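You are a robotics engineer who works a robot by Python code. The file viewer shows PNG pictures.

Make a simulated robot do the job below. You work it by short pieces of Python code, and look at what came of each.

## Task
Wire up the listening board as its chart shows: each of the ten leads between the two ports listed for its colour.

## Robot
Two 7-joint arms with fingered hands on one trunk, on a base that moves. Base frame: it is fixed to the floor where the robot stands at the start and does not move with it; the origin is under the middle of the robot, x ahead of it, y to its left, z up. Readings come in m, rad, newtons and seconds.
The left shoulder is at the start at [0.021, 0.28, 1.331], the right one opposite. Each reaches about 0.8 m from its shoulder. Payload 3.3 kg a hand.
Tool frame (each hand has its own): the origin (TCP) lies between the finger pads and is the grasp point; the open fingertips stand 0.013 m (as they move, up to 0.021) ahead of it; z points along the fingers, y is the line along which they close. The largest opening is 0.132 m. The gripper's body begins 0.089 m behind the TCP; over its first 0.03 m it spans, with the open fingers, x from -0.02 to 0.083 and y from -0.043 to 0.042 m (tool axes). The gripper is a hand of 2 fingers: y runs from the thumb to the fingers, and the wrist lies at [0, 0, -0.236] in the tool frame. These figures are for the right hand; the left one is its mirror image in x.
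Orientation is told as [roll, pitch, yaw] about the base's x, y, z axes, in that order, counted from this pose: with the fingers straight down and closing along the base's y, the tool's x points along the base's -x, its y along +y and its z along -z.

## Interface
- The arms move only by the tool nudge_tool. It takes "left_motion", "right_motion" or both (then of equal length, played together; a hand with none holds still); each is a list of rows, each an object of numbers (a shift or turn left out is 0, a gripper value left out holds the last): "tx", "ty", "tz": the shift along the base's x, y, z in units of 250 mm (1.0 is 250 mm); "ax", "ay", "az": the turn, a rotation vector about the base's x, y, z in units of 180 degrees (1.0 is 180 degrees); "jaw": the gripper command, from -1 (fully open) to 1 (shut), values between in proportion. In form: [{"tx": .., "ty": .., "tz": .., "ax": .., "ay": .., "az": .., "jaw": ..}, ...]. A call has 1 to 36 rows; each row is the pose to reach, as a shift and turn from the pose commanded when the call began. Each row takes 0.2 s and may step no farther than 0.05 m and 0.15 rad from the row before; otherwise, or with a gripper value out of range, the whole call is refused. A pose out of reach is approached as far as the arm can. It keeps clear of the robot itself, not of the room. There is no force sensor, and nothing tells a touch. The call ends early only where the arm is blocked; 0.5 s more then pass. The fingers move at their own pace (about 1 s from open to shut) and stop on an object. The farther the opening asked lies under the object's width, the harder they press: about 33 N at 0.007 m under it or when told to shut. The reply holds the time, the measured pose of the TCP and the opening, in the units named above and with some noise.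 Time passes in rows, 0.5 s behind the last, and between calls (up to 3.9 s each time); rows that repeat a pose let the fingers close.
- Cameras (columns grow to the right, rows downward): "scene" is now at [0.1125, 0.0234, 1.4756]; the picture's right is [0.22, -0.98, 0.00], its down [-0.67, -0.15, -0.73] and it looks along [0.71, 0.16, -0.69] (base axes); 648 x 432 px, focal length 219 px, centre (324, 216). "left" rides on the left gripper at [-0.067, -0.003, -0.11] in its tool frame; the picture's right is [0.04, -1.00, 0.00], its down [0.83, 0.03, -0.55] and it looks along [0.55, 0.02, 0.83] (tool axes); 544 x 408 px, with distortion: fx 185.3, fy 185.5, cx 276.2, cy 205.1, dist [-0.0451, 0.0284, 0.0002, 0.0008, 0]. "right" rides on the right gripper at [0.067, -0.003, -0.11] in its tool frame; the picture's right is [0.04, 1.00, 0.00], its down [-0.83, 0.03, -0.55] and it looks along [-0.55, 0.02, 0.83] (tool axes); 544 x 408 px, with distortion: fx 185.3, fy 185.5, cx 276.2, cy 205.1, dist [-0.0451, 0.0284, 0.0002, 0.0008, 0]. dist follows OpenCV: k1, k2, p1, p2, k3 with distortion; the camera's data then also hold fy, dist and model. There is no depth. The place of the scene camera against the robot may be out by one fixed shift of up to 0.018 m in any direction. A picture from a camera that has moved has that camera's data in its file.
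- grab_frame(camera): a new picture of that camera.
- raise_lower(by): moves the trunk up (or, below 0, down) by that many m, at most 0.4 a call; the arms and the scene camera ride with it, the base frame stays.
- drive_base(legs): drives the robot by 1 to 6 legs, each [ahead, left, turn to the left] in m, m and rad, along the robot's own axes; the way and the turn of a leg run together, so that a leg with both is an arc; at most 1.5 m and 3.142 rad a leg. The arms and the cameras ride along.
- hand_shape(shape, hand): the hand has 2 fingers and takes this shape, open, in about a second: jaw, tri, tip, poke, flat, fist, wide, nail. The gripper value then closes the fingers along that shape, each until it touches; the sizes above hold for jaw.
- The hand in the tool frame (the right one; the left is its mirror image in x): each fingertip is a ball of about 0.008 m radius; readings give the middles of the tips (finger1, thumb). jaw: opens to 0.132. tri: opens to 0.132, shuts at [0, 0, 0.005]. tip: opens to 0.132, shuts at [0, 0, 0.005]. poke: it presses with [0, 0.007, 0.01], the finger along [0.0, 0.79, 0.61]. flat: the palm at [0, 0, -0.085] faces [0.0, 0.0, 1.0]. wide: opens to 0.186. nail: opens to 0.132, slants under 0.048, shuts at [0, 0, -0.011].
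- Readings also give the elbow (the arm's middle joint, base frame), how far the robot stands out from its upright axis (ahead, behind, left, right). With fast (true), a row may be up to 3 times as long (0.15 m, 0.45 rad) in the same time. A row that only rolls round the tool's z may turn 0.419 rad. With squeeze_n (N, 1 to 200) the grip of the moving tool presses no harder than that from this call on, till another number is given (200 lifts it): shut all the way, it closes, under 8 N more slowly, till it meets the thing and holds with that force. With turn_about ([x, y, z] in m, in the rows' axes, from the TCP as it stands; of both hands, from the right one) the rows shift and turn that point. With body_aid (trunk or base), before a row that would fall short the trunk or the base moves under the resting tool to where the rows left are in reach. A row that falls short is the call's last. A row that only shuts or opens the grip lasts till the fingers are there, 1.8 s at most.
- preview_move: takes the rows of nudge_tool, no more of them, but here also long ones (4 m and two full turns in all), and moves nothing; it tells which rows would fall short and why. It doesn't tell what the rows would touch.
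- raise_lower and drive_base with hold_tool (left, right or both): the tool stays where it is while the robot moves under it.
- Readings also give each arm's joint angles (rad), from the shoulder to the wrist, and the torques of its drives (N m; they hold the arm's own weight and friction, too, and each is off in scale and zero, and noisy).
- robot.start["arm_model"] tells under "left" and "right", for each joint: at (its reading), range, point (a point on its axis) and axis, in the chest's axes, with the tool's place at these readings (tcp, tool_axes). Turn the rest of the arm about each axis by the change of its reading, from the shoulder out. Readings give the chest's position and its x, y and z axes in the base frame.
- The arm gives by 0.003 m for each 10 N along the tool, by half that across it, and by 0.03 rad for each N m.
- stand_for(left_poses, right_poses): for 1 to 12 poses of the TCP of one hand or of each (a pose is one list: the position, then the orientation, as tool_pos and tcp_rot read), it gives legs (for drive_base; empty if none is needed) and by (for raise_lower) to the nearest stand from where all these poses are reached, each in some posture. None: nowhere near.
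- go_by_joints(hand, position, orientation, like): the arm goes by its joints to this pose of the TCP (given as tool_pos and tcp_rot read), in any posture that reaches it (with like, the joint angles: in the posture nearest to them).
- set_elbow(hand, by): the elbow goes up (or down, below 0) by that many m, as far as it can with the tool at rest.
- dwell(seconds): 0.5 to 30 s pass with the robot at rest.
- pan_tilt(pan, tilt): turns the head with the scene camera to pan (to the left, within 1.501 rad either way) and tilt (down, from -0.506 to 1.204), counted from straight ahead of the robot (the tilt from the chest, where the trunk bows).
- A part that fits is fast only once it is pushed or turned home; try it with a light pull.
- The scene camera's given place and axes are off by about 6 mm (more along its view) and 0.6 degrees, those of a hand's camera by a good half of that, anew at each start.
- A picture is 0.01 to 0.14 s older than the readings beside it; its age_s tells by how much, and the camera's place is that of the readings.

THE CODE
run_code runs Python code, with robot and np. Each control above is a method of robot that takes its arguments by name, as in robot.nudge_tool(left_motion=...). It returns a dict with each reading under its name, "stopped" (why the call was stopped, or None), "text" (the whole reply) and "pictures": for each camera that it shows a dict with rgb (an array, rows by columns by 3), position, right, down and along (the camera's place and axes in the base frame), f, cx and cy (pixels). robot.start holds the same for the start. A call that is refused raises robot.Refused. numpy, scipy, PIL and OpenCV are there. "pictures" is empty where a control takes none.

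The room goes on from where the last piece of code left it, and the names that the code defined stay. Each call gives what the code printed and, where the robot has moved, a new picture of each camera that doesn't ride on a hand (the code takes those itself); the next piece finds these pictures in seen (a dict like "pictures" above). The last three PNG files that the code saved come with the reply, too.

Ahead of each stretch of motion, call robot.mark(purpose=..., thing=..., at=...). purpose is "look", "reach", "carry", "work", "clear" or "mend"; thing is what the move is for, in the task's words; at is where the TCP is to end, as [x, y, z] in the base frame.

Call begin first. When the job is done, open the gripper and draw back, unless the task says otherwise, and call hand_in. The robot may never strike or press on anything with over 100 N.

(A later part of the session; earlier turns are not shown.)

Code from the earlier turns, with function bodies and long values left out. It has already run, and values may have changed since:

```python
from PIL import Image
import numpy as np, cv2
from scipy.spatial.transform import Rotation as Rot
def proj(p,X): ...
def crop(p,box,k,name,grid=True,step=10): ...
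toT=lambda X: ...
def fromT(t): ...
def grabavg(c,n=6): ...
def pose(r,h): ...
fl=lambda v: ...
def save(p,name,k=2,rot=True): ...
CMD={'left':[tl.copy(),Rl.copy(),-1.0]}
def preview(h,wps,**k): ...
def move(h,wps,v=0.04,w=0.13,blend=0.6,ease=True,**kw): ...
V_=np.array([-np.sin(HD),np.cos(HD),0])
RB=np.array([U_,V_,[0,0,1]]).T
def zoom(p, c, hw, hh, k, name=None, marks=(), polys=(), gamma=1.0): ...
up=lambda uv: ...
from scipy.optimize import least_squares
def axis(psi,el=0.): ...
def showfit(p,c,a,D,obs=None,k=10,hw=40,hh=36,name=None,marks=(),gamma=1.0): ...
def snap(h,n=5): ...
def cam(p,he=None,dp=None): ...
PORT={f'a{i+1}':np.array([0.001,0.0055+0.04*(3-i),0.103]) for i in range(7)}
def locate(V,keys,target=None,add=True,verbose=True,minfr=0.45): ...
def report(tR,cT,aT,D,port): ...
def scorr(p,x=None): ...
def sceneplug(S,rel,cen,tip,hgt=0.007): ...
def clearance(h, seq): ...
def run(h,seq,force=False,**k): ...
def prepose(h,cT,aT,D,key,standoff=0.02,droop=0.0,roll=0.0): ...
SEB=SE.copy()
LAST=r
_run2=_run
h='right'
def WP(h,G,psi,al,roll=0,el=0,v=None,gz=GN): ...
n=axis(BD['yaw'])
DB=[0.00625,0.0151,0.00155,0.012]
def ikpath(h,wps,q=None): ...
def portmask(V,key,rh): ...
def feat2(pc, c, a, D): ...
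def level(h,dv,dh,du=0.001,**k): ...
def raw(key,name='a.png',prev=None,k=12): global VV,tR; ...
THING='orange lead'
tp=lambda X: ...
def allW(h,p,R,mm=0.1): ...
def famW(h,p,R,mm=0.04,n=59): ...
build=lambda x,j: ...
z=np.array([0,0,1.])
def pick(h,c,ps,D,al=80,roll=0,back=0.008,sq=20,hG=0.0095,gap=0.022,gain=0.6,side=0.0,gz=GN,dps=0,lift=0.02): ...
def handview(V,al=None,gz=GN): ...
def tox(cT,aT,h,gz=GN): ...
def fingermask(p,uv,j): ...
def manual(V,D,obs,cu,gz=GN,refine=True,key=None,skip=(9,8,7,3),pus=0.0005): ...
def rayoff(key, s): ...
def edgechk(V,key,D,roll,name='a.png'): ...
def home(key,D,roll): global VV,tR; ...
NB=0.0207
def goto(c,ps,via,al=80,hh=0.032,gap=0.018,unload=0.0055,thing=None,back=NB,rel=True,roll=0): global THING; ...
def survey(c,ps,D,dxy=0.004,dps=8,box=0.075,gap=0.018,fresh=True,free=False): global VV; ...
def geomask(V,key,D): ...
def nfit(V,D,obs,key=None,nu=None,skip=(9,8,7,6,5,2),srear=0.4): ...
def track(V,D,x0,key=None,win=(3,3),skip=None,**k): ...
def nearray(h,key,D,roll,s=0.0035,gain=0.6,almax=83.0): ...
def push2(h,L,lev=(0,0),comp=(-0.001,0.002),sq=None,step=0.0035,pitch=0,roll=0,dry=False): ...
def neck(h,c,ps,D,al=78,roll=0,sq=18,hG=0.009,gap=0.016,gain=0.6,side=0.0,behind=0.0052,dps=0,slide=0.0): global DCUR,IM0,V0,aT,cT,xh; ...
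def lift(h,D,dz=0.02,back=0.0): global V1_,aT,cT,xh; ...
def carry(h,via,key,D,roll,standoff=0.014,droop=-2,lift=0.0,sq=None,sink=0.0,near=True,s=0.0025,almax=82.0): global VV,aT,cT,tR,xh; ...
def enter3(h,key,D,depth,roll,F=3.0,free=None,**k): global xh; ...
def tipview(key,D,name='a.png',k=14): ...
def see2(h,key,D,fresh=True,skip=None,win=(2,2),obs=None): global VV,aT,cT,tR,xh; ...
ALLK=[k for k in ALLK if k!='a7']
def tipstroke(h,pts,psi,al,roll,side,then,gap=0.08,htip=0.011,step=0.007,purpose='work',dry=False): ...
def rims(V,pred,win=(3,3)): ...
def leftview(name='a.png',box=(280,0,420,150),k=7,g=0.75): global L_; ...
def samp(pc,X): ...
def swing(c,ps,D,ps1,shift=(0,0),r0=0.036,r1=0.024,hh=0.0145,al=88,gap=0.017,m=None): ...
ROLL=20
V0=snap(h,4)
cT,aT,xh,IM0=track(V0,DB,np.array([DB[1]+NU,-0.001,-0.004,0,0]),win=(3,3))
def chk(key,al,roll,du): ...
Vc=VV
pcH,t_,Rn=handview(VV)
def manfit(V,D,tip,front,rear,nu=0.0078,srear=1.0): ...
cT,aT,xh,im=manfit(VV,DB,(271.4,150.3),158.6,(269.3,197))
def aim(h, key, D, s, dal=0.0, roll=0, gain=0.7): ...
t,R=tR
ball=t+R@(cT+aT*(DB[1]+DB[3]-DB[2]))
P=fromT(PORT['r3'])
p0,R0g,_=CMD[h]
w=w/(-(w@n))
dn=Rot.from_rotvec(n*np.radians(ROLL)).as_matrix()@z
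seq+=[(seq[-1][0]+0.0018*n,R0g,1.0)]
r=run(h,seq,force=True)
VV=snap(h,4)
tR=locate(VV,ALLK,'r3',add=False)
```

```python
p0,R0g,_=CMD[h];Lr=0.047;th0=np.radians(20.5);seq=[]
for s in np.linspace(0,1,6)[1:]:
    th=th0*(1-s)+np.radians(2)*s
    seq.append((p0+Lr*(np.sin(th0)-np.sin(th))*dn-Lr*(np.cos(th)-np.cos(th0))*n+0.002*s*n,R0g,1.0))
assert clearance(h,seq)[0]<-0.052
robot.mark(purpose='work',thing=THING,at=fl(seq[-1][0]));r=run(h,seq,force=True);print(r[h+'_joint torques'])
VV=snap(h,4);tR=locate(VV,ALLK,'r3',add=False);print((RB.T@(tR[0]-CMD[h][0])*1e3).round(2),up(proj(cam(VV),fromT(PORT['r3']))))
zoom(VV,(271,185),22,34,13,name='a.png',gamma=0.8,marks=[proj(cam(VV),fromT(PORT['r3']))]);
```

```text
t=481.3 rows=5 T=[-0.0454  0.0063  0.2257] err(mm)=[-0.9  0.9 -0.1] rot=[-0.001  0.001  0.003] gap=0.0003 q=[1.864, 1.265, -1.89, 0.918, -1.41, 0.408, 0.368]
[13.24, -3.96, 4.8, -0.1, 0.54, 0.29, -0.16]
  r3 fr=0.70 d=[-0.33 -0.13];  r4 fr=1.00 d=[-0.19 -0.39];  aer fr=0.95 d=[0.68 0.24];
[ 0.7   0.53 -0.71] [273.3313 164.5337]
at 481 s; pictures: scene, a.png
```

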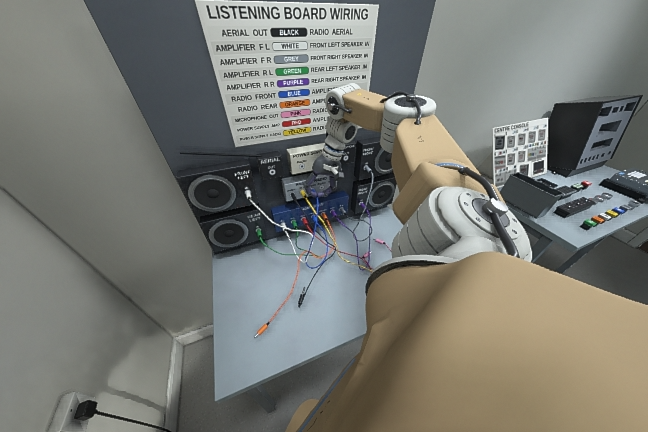

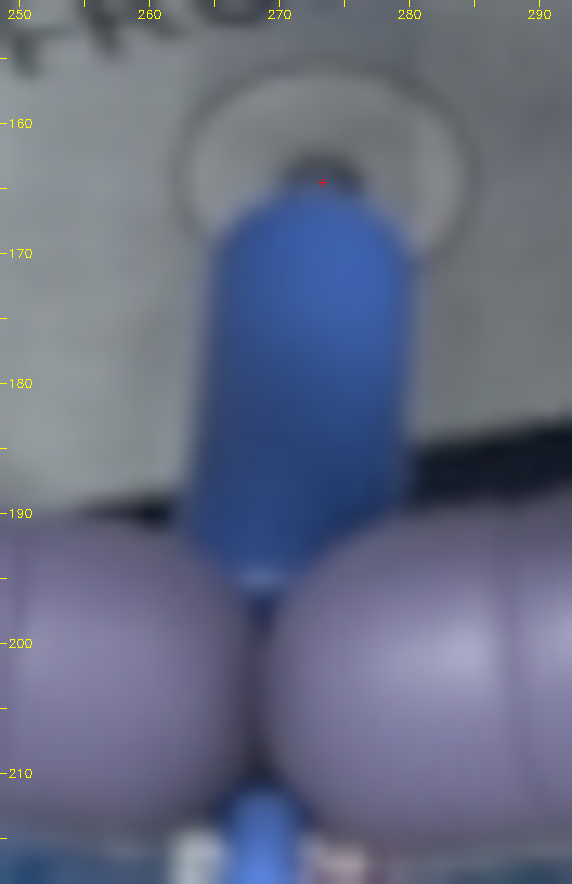

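```python
see2(h,'r3',DB,fresh=False,obs=np.array([272.8,165.4,268.8,195.7]))
t,R=tR;ball=t+R@(cT+aT*(DB[1]+DB[3]-DB[2]));nk=t+R@(cT-aT*(DB[1]+0.005));print('neck rel port',(RB.T@(nk-fromT(PORT['r3']))*1e3).round(2))
```

```text
r3 fr=0.70 d=[-0.33 -0.13];  r4 fr=1.00 d=[-0.19 -0.39];  aer fr=0.95 d=[0.68 0.24];
neck v,h [-0.19 -7.71] yaw,el [-2.21  7.97] rms 0.1 rims [272.7 165.4 270.1 195.6] seen [272.8 165.4 268.8 195.7]
tip-port mm (u,v,h) [ 4.94  0.03 -0.08] yaw,el [-1.59 -0.2 ] tilt 70.1
actual-cmd [ 0.7   0.53 -0.71] tip ball px [273.5 161.8] hole px [273.3 164.5]
neck rel port [-42.26   0.77   0.08]
at 481 s; pictures: a.png
```

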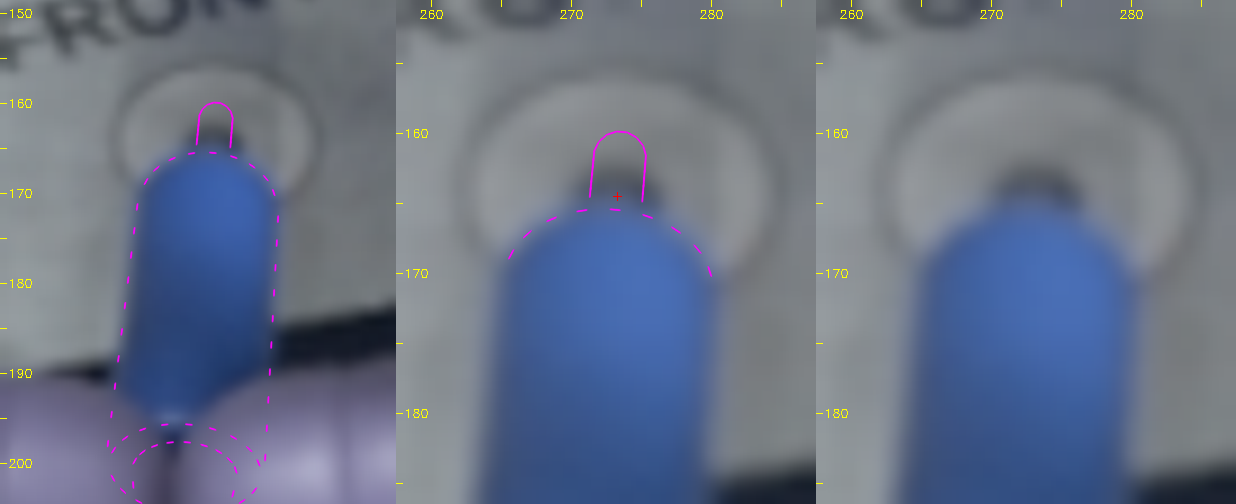

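```python
DCUR=DB
r=push2(h,0.0135,lev=(-0.001,0),comp=(0.0,0.001),sq=24,pitch=6,roll=ROLL,step=0.003)
if r is not None: home('r3',DB,ROLL)
```

```text
t=482.7 rows=5 T=[-0.0356  0.0046  0.2266] err(mm)=[-4.9  0.  -0.2] rot=[-0.003  0.009 -0.001] gap=0.0003 q=[1.855, 1.365, -1.829, 1.098, -1.321, 0.293, 0.483]
[14.46, -5.58, 7.19, -1.18, 2.98, -1.36, -0.12]
  r3 fr=0.50 d=[ 0.46 -0.22];  r4 fr=1.00 d=[ 0.44 -0.04];  aer fr=0.95 d=[1.55 0.36];
actual-cmd [-4.19 -0.08 -0.4 ]
home pred [271.25 171.19 269.96 198.63] seen [169.9 196.9] gap mm by front, rear rim [-1.6 -1.6]
at 483 s; pictures: scene, a.png
```

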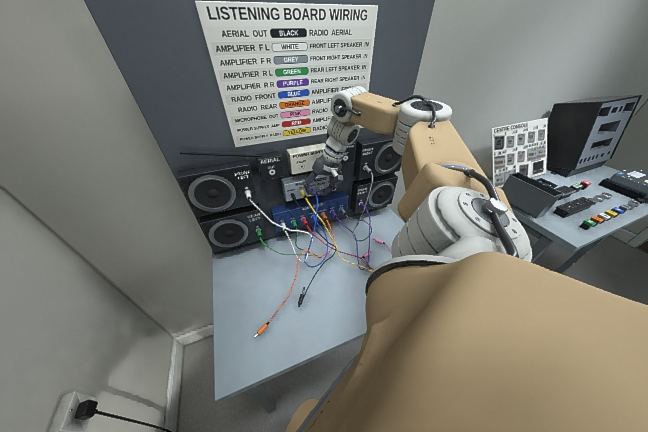

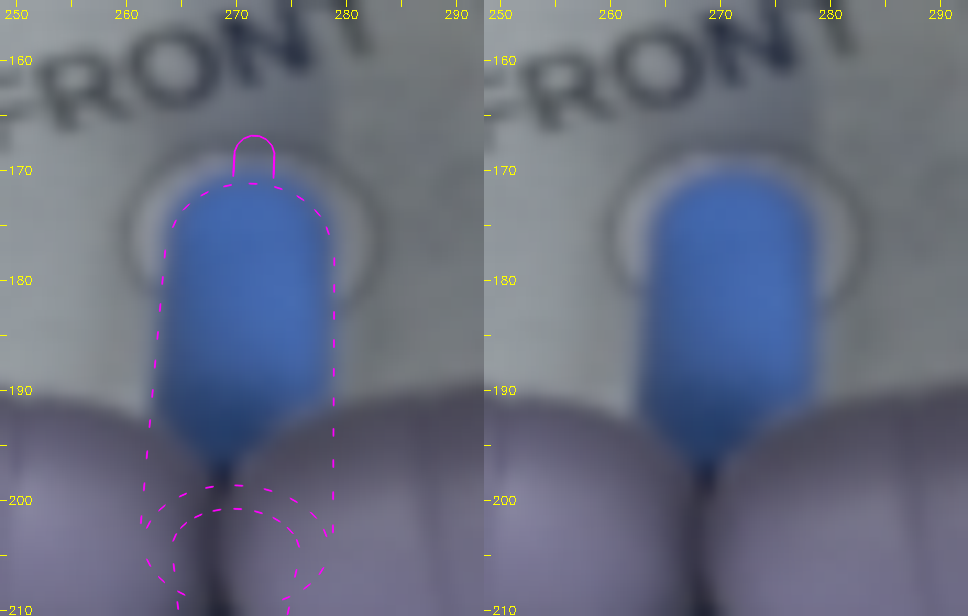

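```python
ALLK.remove('r3')
S=scorr(grabavg('scene',12),SEB);crop(S,(240,200,385,345),7,'a.png')
leftview('b.png',box=(290,0,390,130),k=8,g=0.75)
save(VV,'c.png',2)
```

```text
at 483 s; pictures: a.png, b.png, c.png
```

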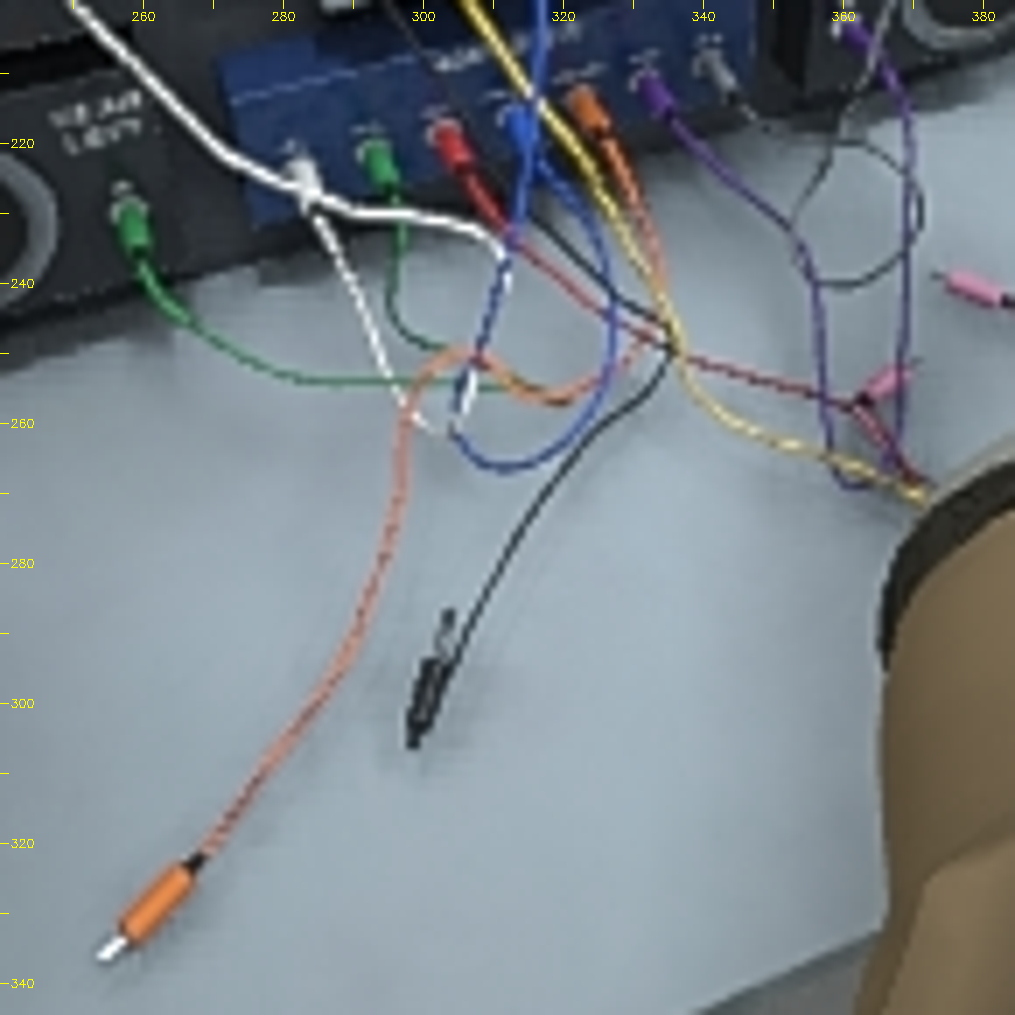

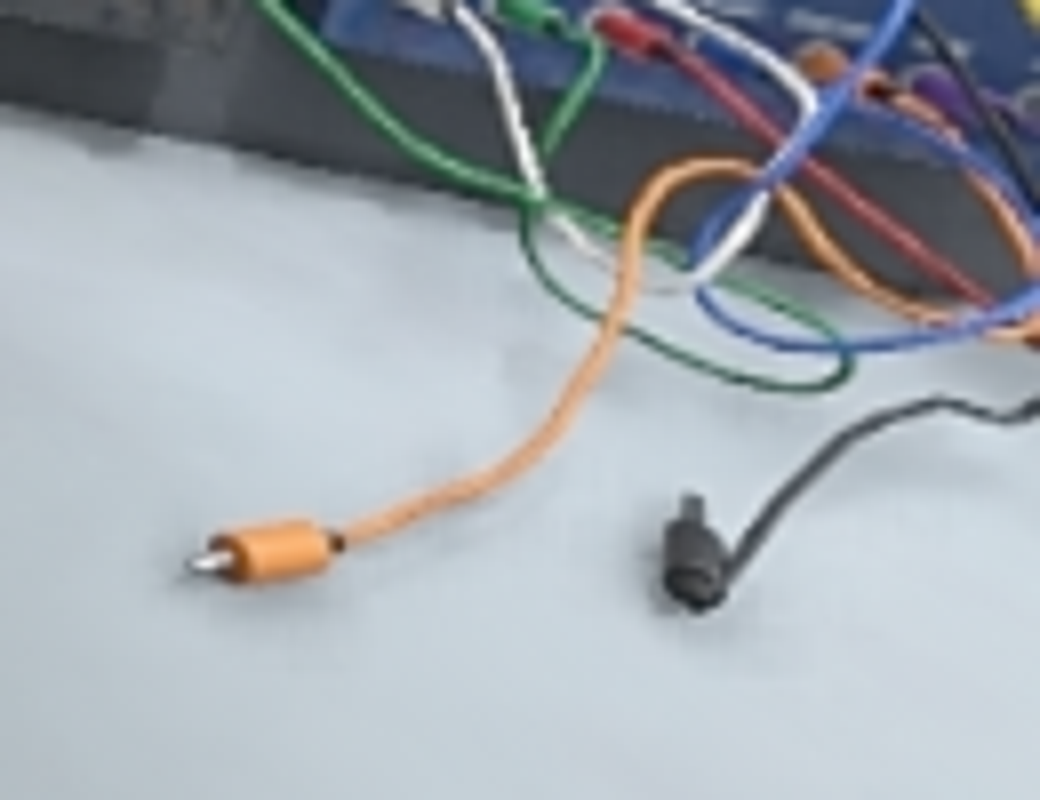

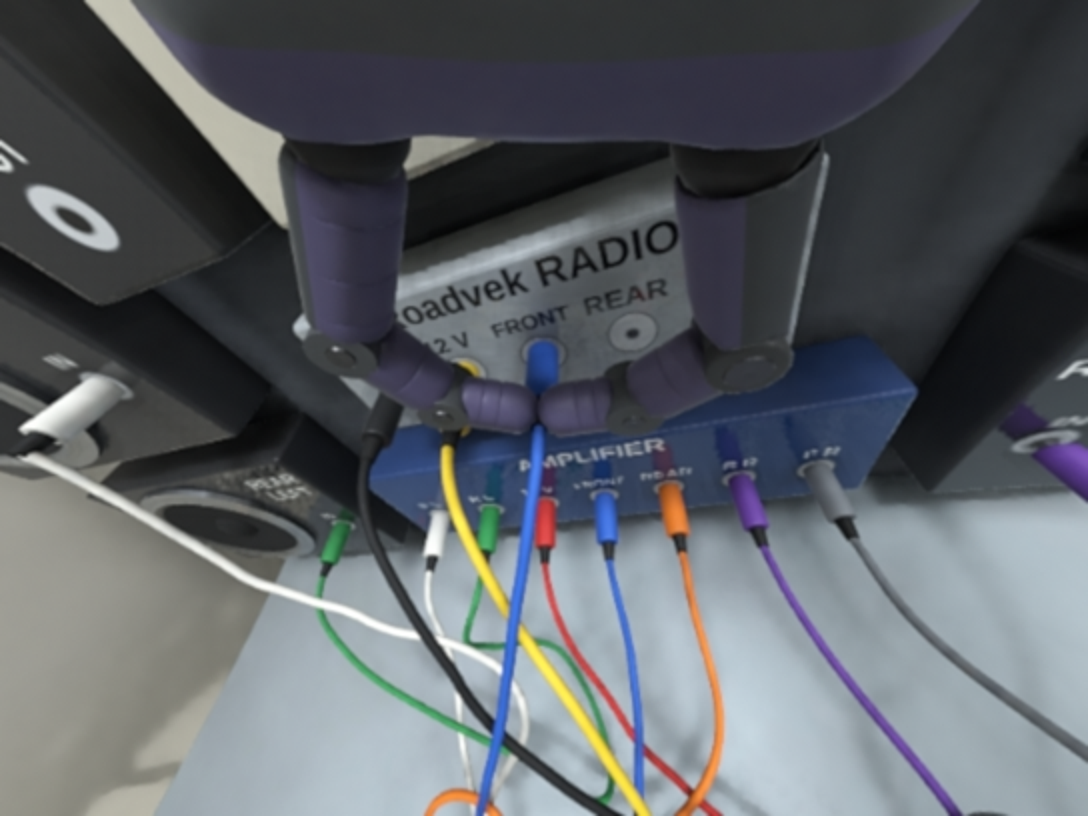

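```python
c,ps=sceneplug(S,(267.5,322.5),(262.2,328.5),(254.2,336.2))
via=[WP(h,[-0.18,0.02,0.24],10,82,18),WP(h,[-0.25,0.16,0.12],80,82,4)]
r=goto(c,ps,via,al=80,thing='orange lead')
c,ps,el=survey(c,ps,DB,dxy=0.006,dps=10)
```

```text
scene plug [-0.3064  0.2668  0.007 ] 120.0 len 0.0479
[-0.179  0.024  0.23 ] [ 1.49  1.73 -1.37  1.98 -1.33  0.17  0.84] margin 0.14 elbow [-0.35 -0.21  0.5 ]
[-0.25   0.162  0.109] [ 1.49  1.12 -1.82  1.99 -1.13 -0.12  0.14] margin 0.34 elbow [-0.25 -0.07  0.47]
[-0.298  0.25   0.021] [ 1.33  0.72 -1.95  1.72 -0.89 -0.19 -0.47] margin 0.58 elbow [-0.24  0.03  0.42]
every row is in reach
t=485.1 rows=25 T=[-0.0861 -0.0005  0.2512] err(mm)=[ 211.7 -250.5  230. ] rot=[ 0.262  0.311 -2.021] gap=0.0176 q=[1.953, 1.566, -1.726, 1.466, -1.464, 0.18, 0.609]
plug [-0.3079  0.2743  0.0075] psi,el [130.6  -3.1] [] rms 0.11 score 22.9
at 485 s; pictures: scene, a.png, b.png
```

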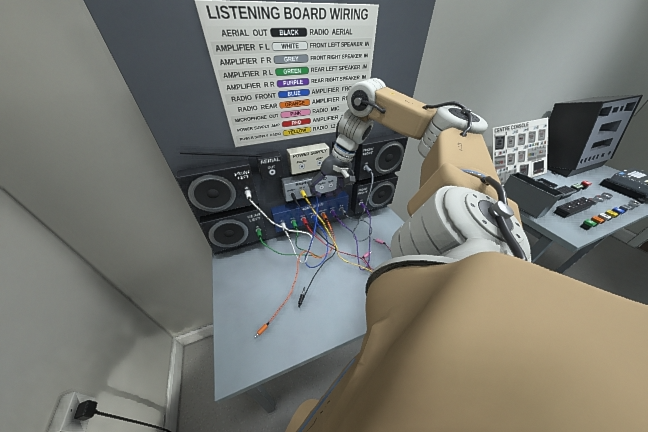

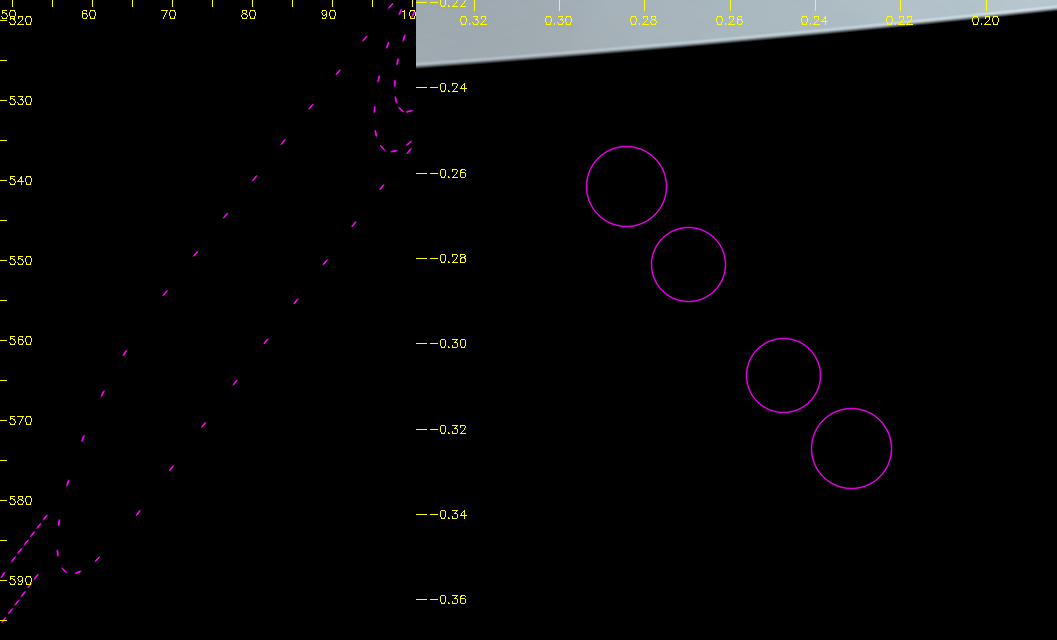

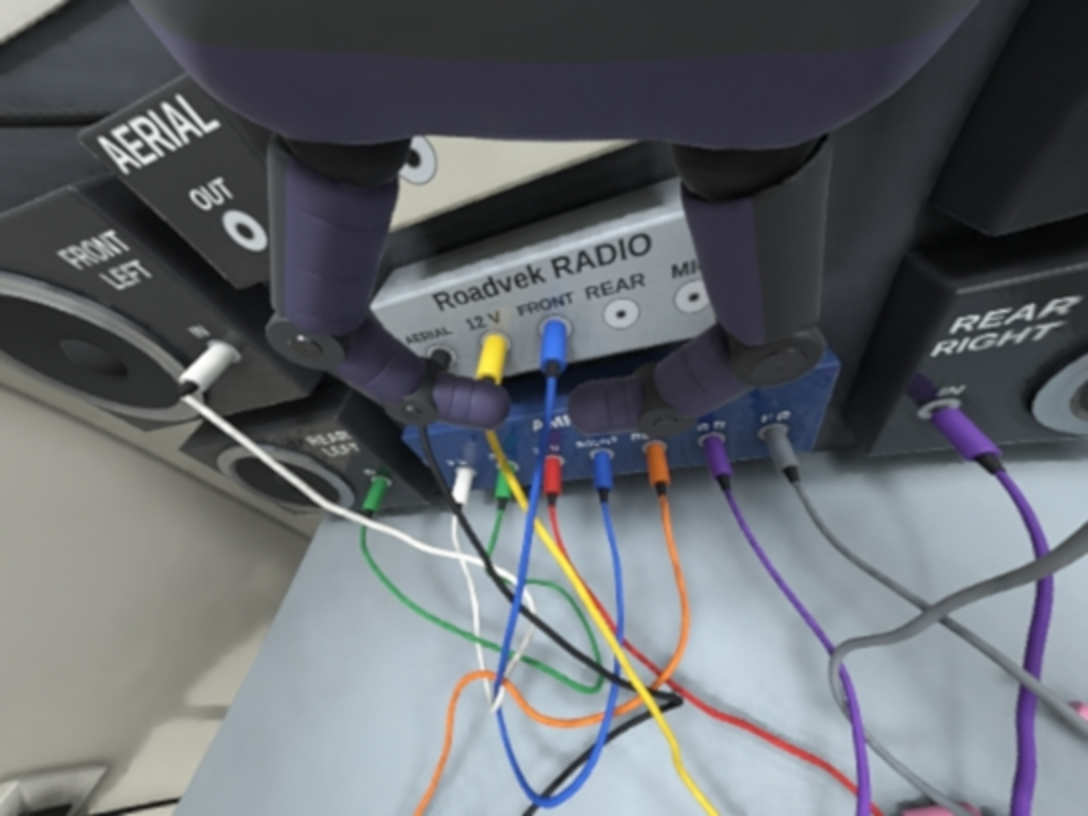

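```python
print(LAST['stopped']); print(LAST['text'][:700]); print(toT(CMD[h][0]),toT(pose(LAST,h)[0]))
```

```text
None
clock: 485.1
left_tool_pos: [0.5265, 0.7381, 0.9391]
left_tcp_rot: [1.454, -0.314, -2.23]
left_finger_gap: 0.02
left_shape: nail
left_fingertips: [[-0.0005, 0.0185, -0.0108], [-0.0002, -0.0188, -0.0114]]
left_joint angles: [-0.127, 0.784, -0.522, 2.108, -0.386, 0.159, 0.813]
left_joint torques: [3.06, 4.74, 3.18, 5.24, 0.83, 0.65, 0.02]
left_elbow: [0.0963, 0.9709, 1.0136]
right_tool_pos: [0.8444, 0.1549, 0.9902]
right_tcp_rot: [0.343, -0.145, -0.264]
right_finger_gap: 0.0176
right_shape: nail
right_fingertips: [[0.0001, 0.0174, -0.0106], [0.0004, -0.017, -0.0107]]
right_joint angles: [1.953, 1.566, -1.726, 1.466, -1.464, 0.18, 0.609]
right_joint torques: [7.39, -6.24, 5.43, 0.62, 0.32, 0.42
[-0.2978  0.25    0.0212] [-0.0861 -0.0005  0.2512]
at 485 s; pictures: none, as the robot has not moved
```

```python
print(LAST['text'][700:])
print(robot.preview_move(right_motion=[{'tx':0.0}])['text'])
```

```text
, -0.14]
right_elbow: [0.5757, 0.0396, 1.2399]
right hand out of reach, approached as far as the arm can: row 7 (row 7: joint 5 at its end (1 is at the shoulder); short by 0.027 m and 0.035 rad)
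right joints allow a turn about the tool's z of: [2.269, -3.491]
trunk travel left (down, up): [-0.514, 0.247]
robot x, y, heading: [0.2813, 0.5329, 0.442]
stands out: [0.376, 0.295, 0.55, 0.665]
chest position: [0.2908, 0.5333, 1.2324]
chest axes: [[0.9029, 0.4294, -0.0188], [-0.4295, 0.9031, 0.0013], [0.0175, 0.0069, 0.9998]]
head pan, tilt: [-1.08, 0.719]
every row is in reach
right fingertips at the last pose, as now bent (base frame): [[0.845, 0.167, 1.006], [0.839, 0.135, 0.994]]
at 485 s; pictures: scene
```

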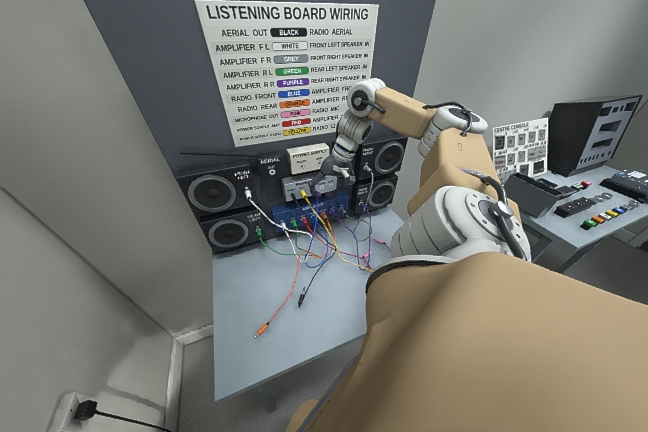

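```python
import re,json
def resync(h):
    V=snap(h,8);R=V['tool'][1];ms=[]
    for d in np.linspace(-0.00045,0.00045,10):
        tx=robot.preview_move(**{h+'_motion':[{'tx':d/0.25,'ty':d/0.25,'tz':d/0.25}]})['text']
        ms.append(np.mean(json.loads(re.search(r'\(base frame\): (\[\[.*?\]\])',tx).group(1)),0)-d)
    p=np.mean(ms,0)-R@np.mean(LAST[h+'_fingertips'],0);print('cmd-actual',((p-V['tool'][0])*1e3).round(2))
    CMD[h]=[p,R,CMD[h][2]]
_run2b=_run2
def _run2(h,seq,**kw):
    r=_run2b(h,seq,**kw)
    if 'out of reach' in r['text']:
        print([l for l in r['text'].split('\n') if 'out of reach' in l]);resync(h);raise RuntimeError('fell short')
    return r
resync(h)
c,ps=sceneplug(S,(267.5,322.5),(262.2,328.5),(254.2,336.2))
a=RB.T@axis(np.radians(ps));G=c-NB*a;G[2]=0.032;w=WP(h,G,ps,80)
for via in([WP(h,[-0.17,0.01,0.2],8,76,18),WP(h,[-0.25,0.16,0.11],80,82,4)],[WP(h,[-0.13,0.0,0.235],5,74,20),WP(h,[-0.2,0.04,0.18],25,78,15),WP(h,[-0.26,0.17,0.10],85,82,4)]):
    ikpath(h,via+[w]);print(preview(h,via+[w])['text'][:200])
```

```text
cmd-actual [0.16 0.03 0.28]
scene plug [-0.3064  0.2668  0.007 ] 120.0 len 0.0479
[-0.168  0.014  0.19 ] [ 1.69  1.82 -1.73  2.03 -1.13 -0.01  0.81] margin 0.34 elbow [-0.37 -0.23  0.48]
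[-0.25   0.162  0.099] [ 1.55  1.1  -1.95  1.98 -1.05 -0.13  0.14] margin 0.42 elbow [-0.25 -0.07  0.48]
[-0.297  0.251  0.021] [ 1.39  0.7  -2.05  1.73 -0.83 -0.17 -0.43] margin 0.52 elbow [-0.24  0.04  0.43]
every row is in reach
right fingertips at the last pose, as now bent (base frame): [[0.689, 0.446, 0.771], [0.722, 0.455, 0.771]]
[-0.127  0.004  0.225] [ 1.65  1.79 -1.57  1.89 -1.19  0.07  0.79] margin 0.28 elbow [-0.36 -0.22  0.49]
[-0.199  0.043  0.17 ] [ 1.47  1.71 -1.62  2.07 -1.09  0.02  0.64] margin 0.38 elbow [-0.34 -0.21  0.49]
[-0.261  0.172  0.089] [ 1.48  1.06 -1.89  1.97 -1.06 -0.15  0.08] margin 0.41 elbow [-0.24 -0.06  0.47]
[-0.297  0.251  0.021] [ 1.35  0.72 -1.98  1.73 -0.87 -0.19 -0.45] margin 0.58 elbow [-0.24  0.04  0.43]
every row is in reach
right fingertips at the last pose, as now bent (base frame): [[0.689, 0.446, 0.771], [0.722, 0.455, 0.771]]
at 485 s; pictures: scene
```

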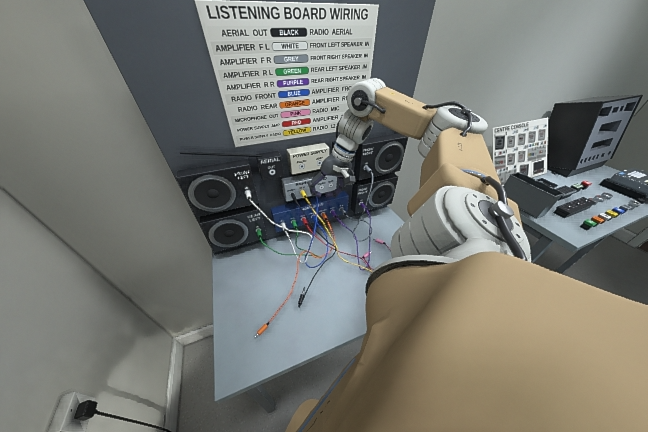

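```python
r=goto(c,ps,via,al=80,thing='orange lead',rel=False)
c,ps,el=survey(c,ps,DB,dxy=0.006,dps=10)
```

```text
[-0.127  0.004  0.225] [ 1.65  1.79 -1.57  1.89 -1.19  0.07  0.79] margin 0.28 elbow [-0.36 -0.22  0.49]
[-0.199  0.043  0.17 ] [ 1.47  1.71 -1.62  2.07 -1.09  0.02  0.64] margin 0.38 elbow [-0.34 -0.21  0.49]
[-0.261  0.172  0.089] [ 1.48  1.06 -1.89  1.97 -1.06 -0.15  0.08] margin 0.41 elbow [-0.24 -0.06  0.47]
[-0.298  0.25   0.021] [ 1.35  0.72 -1.98  1.73 -0.87 -0.19 -0.45] margin 0.58 elbow [-0.24  0.04  0.43]
every row is in reach
t=489.9 rows=19 T=[-0.2964  0.2508  0.0179] err(mm)=[ 1.4  0.8 -3.3] rot=[-0.001  0.004  0.001] gap=0.0176 q=[1.457, 0.691, -2.15, 1.763, -0.764, -0.154, -0.393]
plug [-0.3066  0.2668  0.0072] psi,el [120.6   1.7] [] rms 0.18 score 49.9
at 490 s; pictures: scene, a.png, b.png
```

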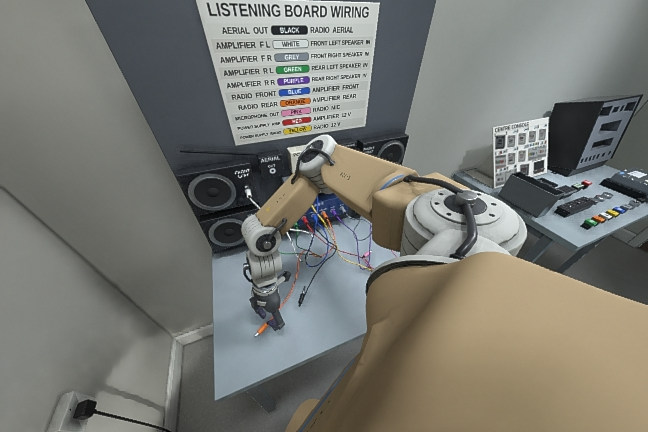

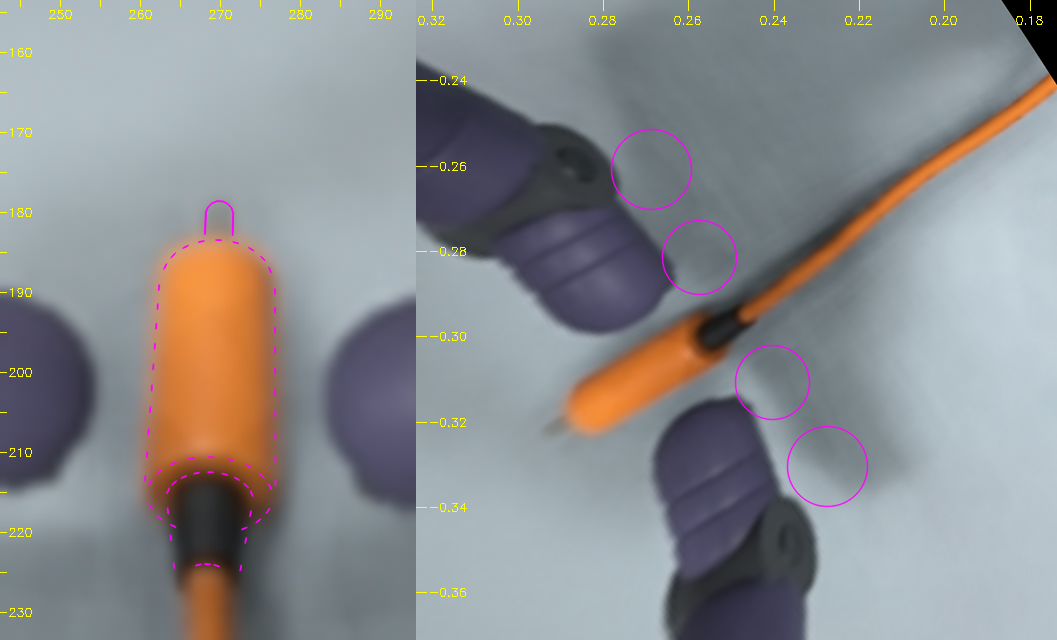

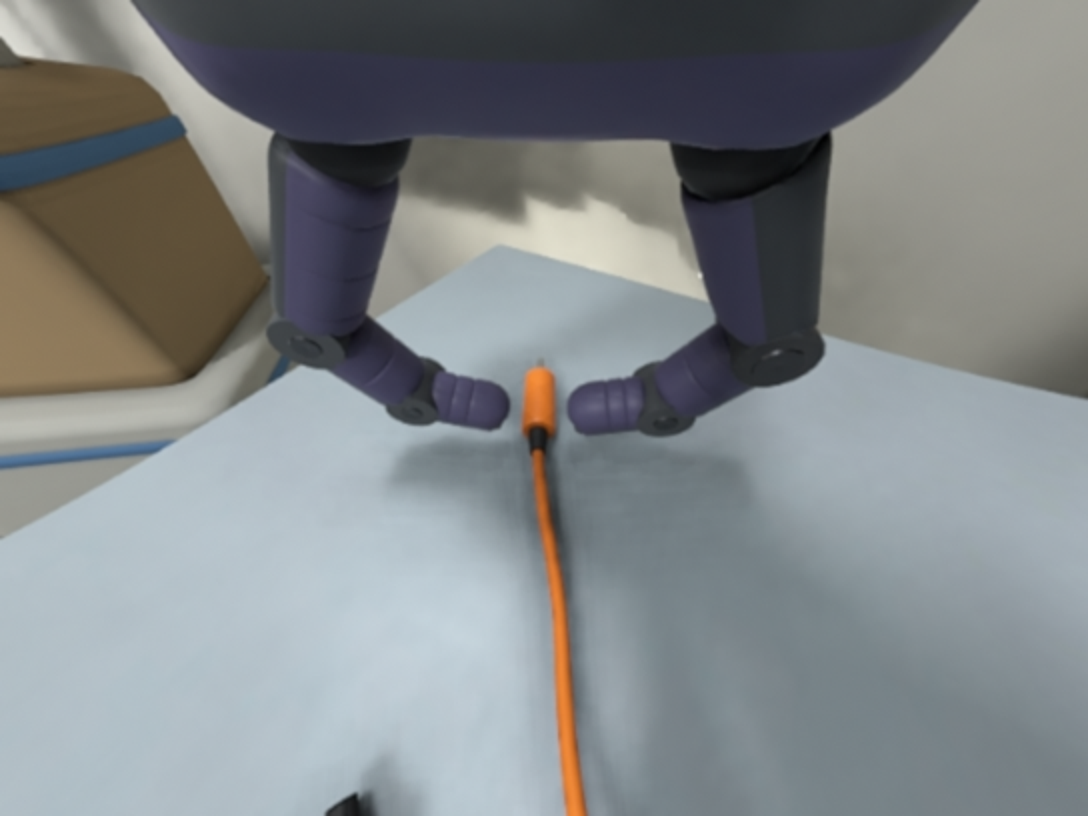

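```python
r=neck(h,c,ps,DB,al=78,hG=0.0098,behind=0.0054)
Image.fromarray(np.hstack([IM0[:576],zoom(V0,(271,195),30,32,9,gamma=0.8)])).save('a.png')
via=[WP(h,[-0.265,0.17,0.09],85,78,4),WP(h,[-0.2,0.03,0.19],25,76,15)]
for ROLL in(20,24):
    pw,Rw=prepose(h,cT,aT,DB,'r4',0.014,droop=-2,roll=np.radians(ROLL))
    ikpath(h,via+[(pw,Rw),(pw+0.03*n,Rw)]);print(preview(h,via+[(pw,Rw,None),(pw+0.03*n,Rw,None)])['text'][:300])
```

```text
t=491.9 rows=6 T=[-0.2984  0.2513 -0.0011] err(mm)=[ 0.8  0.7 -0.1] rot=[-0.001 -0.    -0.002] gap=0.0046 q=[1.395, 0.691, -2.152, 1.703, -0.691, -0.145, -0.464]
[14.65, 1.65, 3.35, 0.99, 0.16, 0.01, -0.15]
neck v,h [ 0.06 -5.29] yaw,el [0.65 0.4 ] rms 0.08 rims [270.5 166.1 269.7 192.2] seen [272.2 165.8 271.3 192.2]
[-0.266  0.172  0.079] [ 1.59  1.1  -2.11  2.02 -0.86 -0.17  0.05] margin 0.46 elbow [-0.25 -0.07  0.48]
[-0.199  0.034  0.18 ] [ 1.57  1.78 -1.66  2.1  -1.13  0.03  0.61] margin 0.34 elbow [-0.36 -0.22  0.49]
[-0.062 -0.03   0.221] [ 1.8   1.59 -1.69  1.35 -1.31  0.19  0.53] margin 0.16 elbow [-0.32 -0.18  0.49]
[-0.032 -0.03   0.221] [ 1.97  1.46 -1.94  1.13 -1.27  0.28  0.45] margin 0.2 elbow [-0.29 -0.16  0.5 ]
every row is in reach
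right fingertips at the last pose, as now bent (base frame): [[0.888, 0.118, 0.973], [0.883, 0.099, 0.967]]
[-0.266  0.172  0.079] [ 1.59  1.1  -2.11  2.02 -0.86 -0.17  0.05] margin 0.46 elbow [-0.25 -0.07  0.48]
[-0.199  0.034  0.18 ] [ 1.57  1.78 -1.66  2.1  -1.13  0.03  0.61] margin 0.34 elbow [-0.36 -0.22  0.49]
[-0.062 -0.03   0.221] [ 1.56  1.61 -1.49  1.33 -1.25  0.28  0.51] margin 0.22 elbow [-0.32 -0.19  0.49]
[-0.032 -0.03   0.221] [ 1.76  1.48 -1.72  1.08 -1.27  0.33  0.4 ] margin 0.2 elbow [-0.3  -0.16  0.49]
every row is in reach
right fingertips at the last pose, as now bent (base frame): [[0.888, 0.117, 0.974], [0.883, 0.099, 0.966]]
at 492 s; pictures: scene, a.png
```

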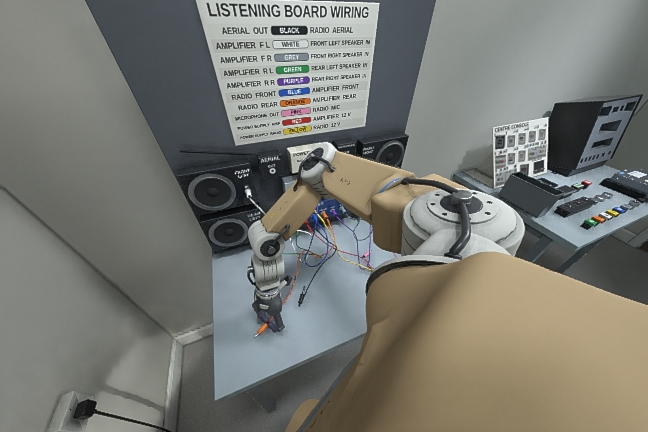

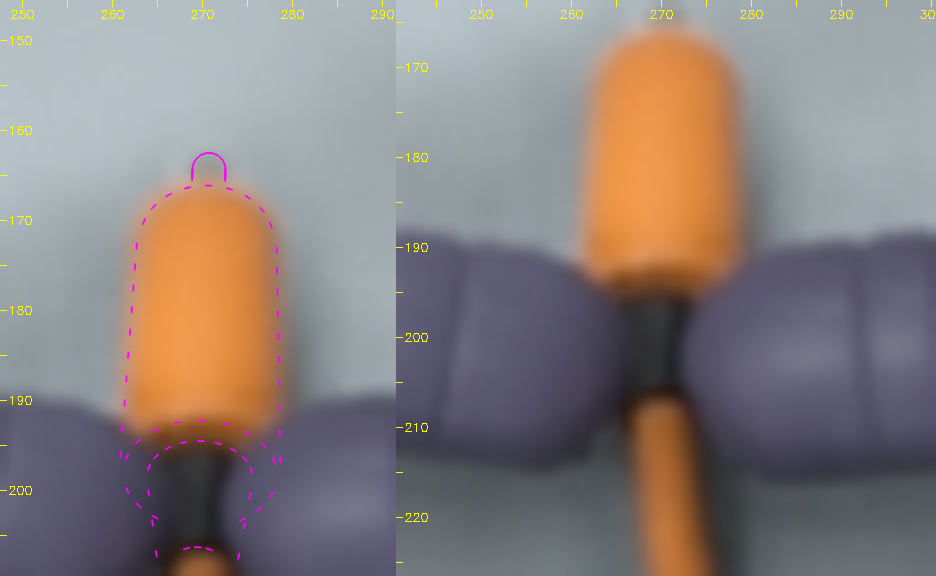

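```python
ROLL=22
lift(h,DB,0.02)
```

```text
t=493.0 rows=3 T=[-0.2976  0.2522  0.0164] err(mm)=[ 1.6  1.6 -2.6] rot=[-0.001 -0.002 -0.002] gap=0.0028 q=[1.44, 0.717, -2.138, 1.765, -0.738, -0.147, -0.433]
neck v,h [-0.82 -5.06] yaw,el [1.51 1.31] rms 0.1 rims [271.  165.5 271.  192.1] seen [270.5 164.9 269.7 192.5]
at 493 s; pictures: scene, a.png
```

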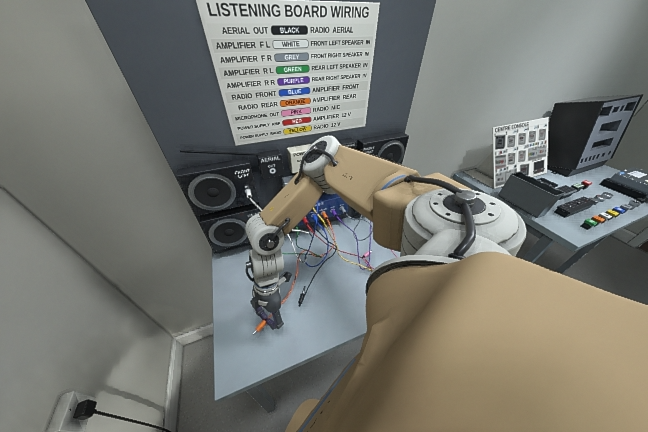

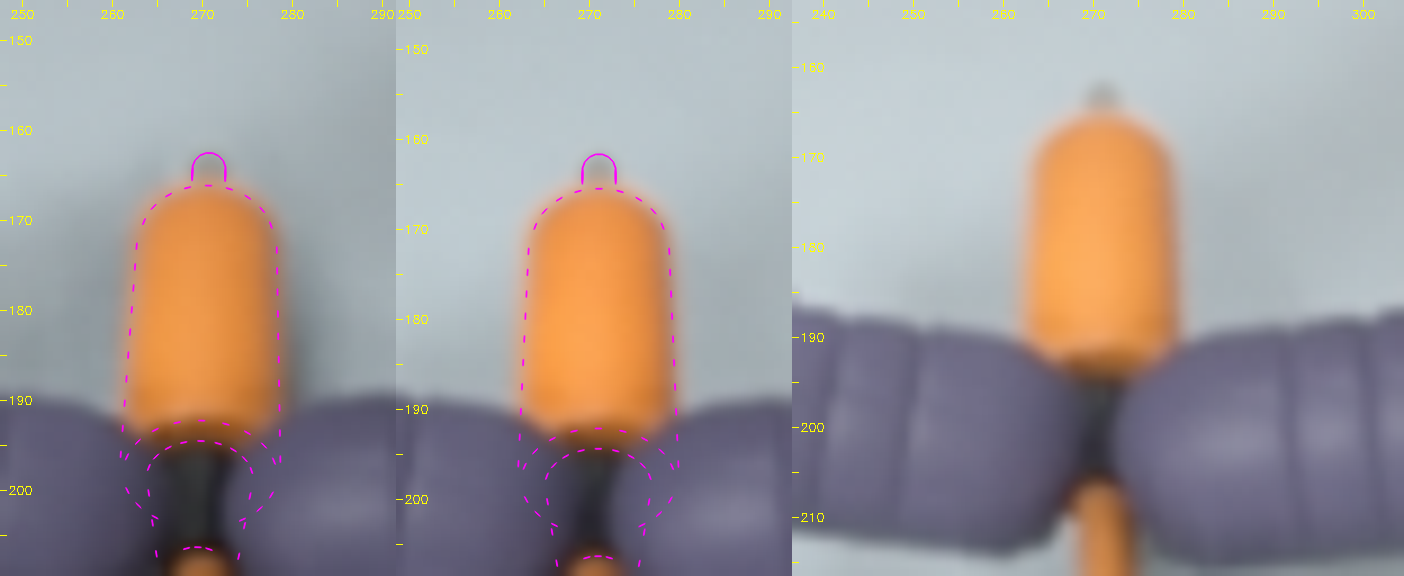

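```python
via=[WP(h,[-0.265,0.17,0.10],85,78,4),WP(h,[-0.19,0.02,0.205],22,76,17)]
carry(h,via,'r4',DB,ROLL,near=False,droop=0)
```

```text
t=498.8 rows=25 T=[-0.0596 -0.0308  0.2293] err(mm)=[2.2 1.4 0.5] rot=[-0.002 -0.001  0.004] gap=0.002 q=[1.827, 1.539, -1.7, 1.215, -1.388, 0.264, 0.452]
  r4 fr=0.80 d=[ 1.63 -0.27];  r5 fr=1.00 d=[ 1.48 -0.15];  psR fr=0.55 d=[0.95 0.03];  aer fr=1.00 d=[ 2.21 -0.24];
neck v,h [-1.4  -4.45] yaw,el [0.74 0.59] rms 0.14 rims [272.3 165.2 271.8 191.4] seen [271.1 164.6 271.  191.5]
tip-port mm (u,v,h) [-11.82  -4.51   6.25] yaw,el [-0.23 -0.92] tilt 66.6
actual-cmd [ 2.13 -0.8   0.09]
at 499 s; pictures: scene, c.png, b.png
```

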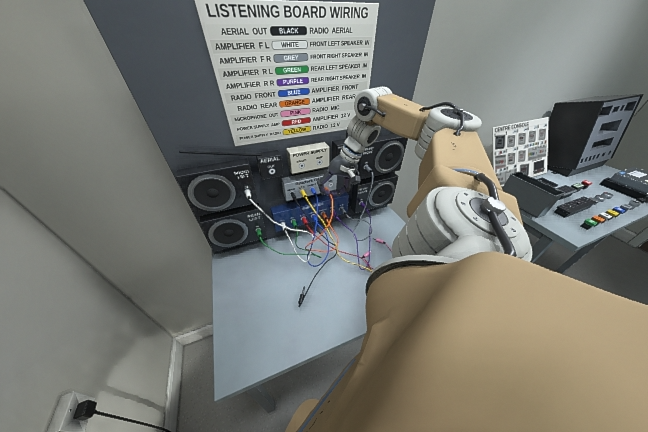

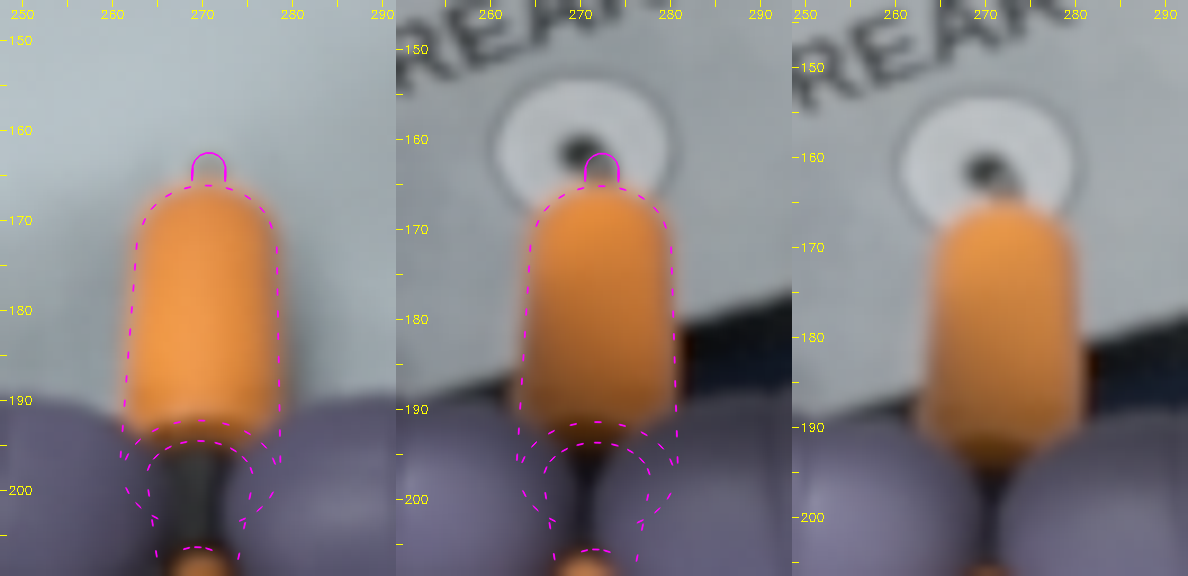

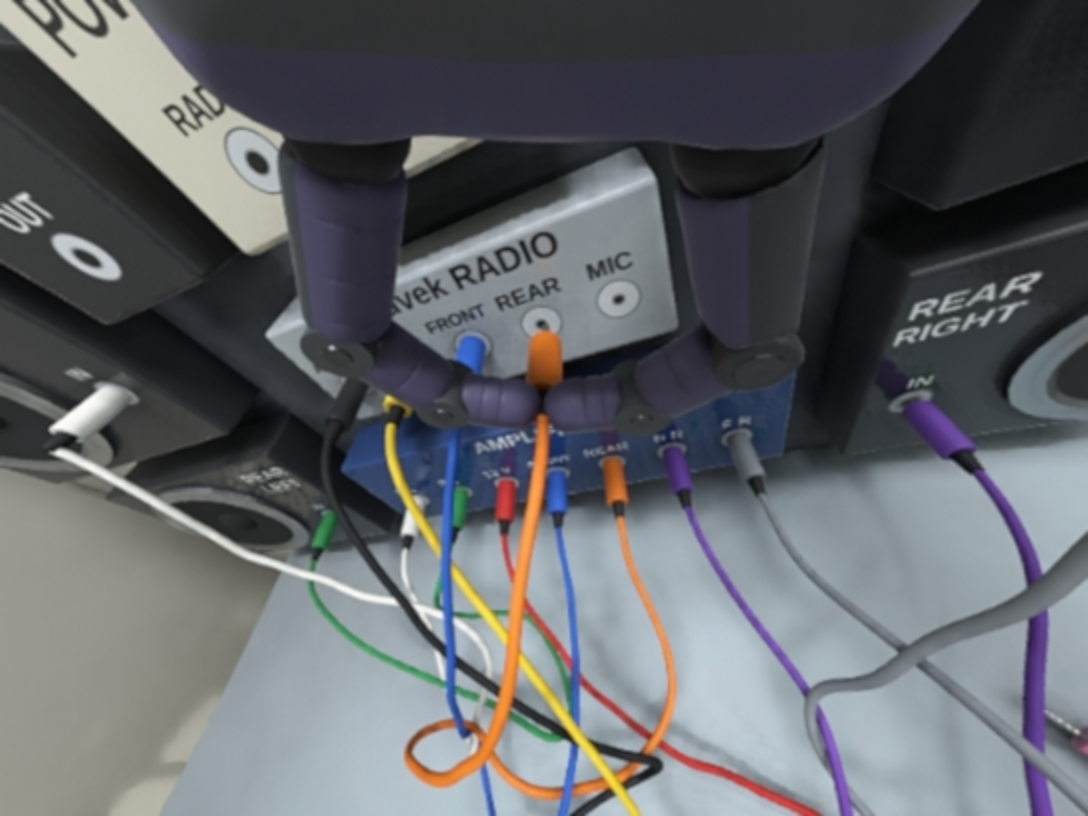

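```python
nearray(h,'r4',DB,ROLL,s=0.0035,almax=82)
```

```text
t=499.5 rows=2 T=[-0.0523 -0.0301  0.2245] err(mm)=[ 0.3 -0.6 -0.6] rot=[ 0.003  0.002 -0.   ] gap=0.002 q=[1.806, 1.525, -1.712, 1.196, -1.347, 0.274, 0.449]
wrist u -0.09
  r4 fr=0.78 d=[0.46 0.22];  r5 fr=1.00 d=[0.31 0.42];  psR fr=1.00 d=[0.6  0.63];  aer fr=1.00 d=[1.28 0.6 ];
neck v,h [-1.23 -4.63] yaw,el [0.28 0.81] rms 0.11 rims [272.4 165.3 271.6 191.6] seen [272.3 164.7 271.8 191.7]
tip-port mm (u,v,h) [-4.21 -2.01  1.7 ] yaw,el [-0.7  -0.19] tilt 66.2
actual-cmd [ 0.55 -0.85 -1.25] tip ball px [272.6 163.5] hole px [271.2 161.8]
at 500 s; pictures: scene, a.png
```

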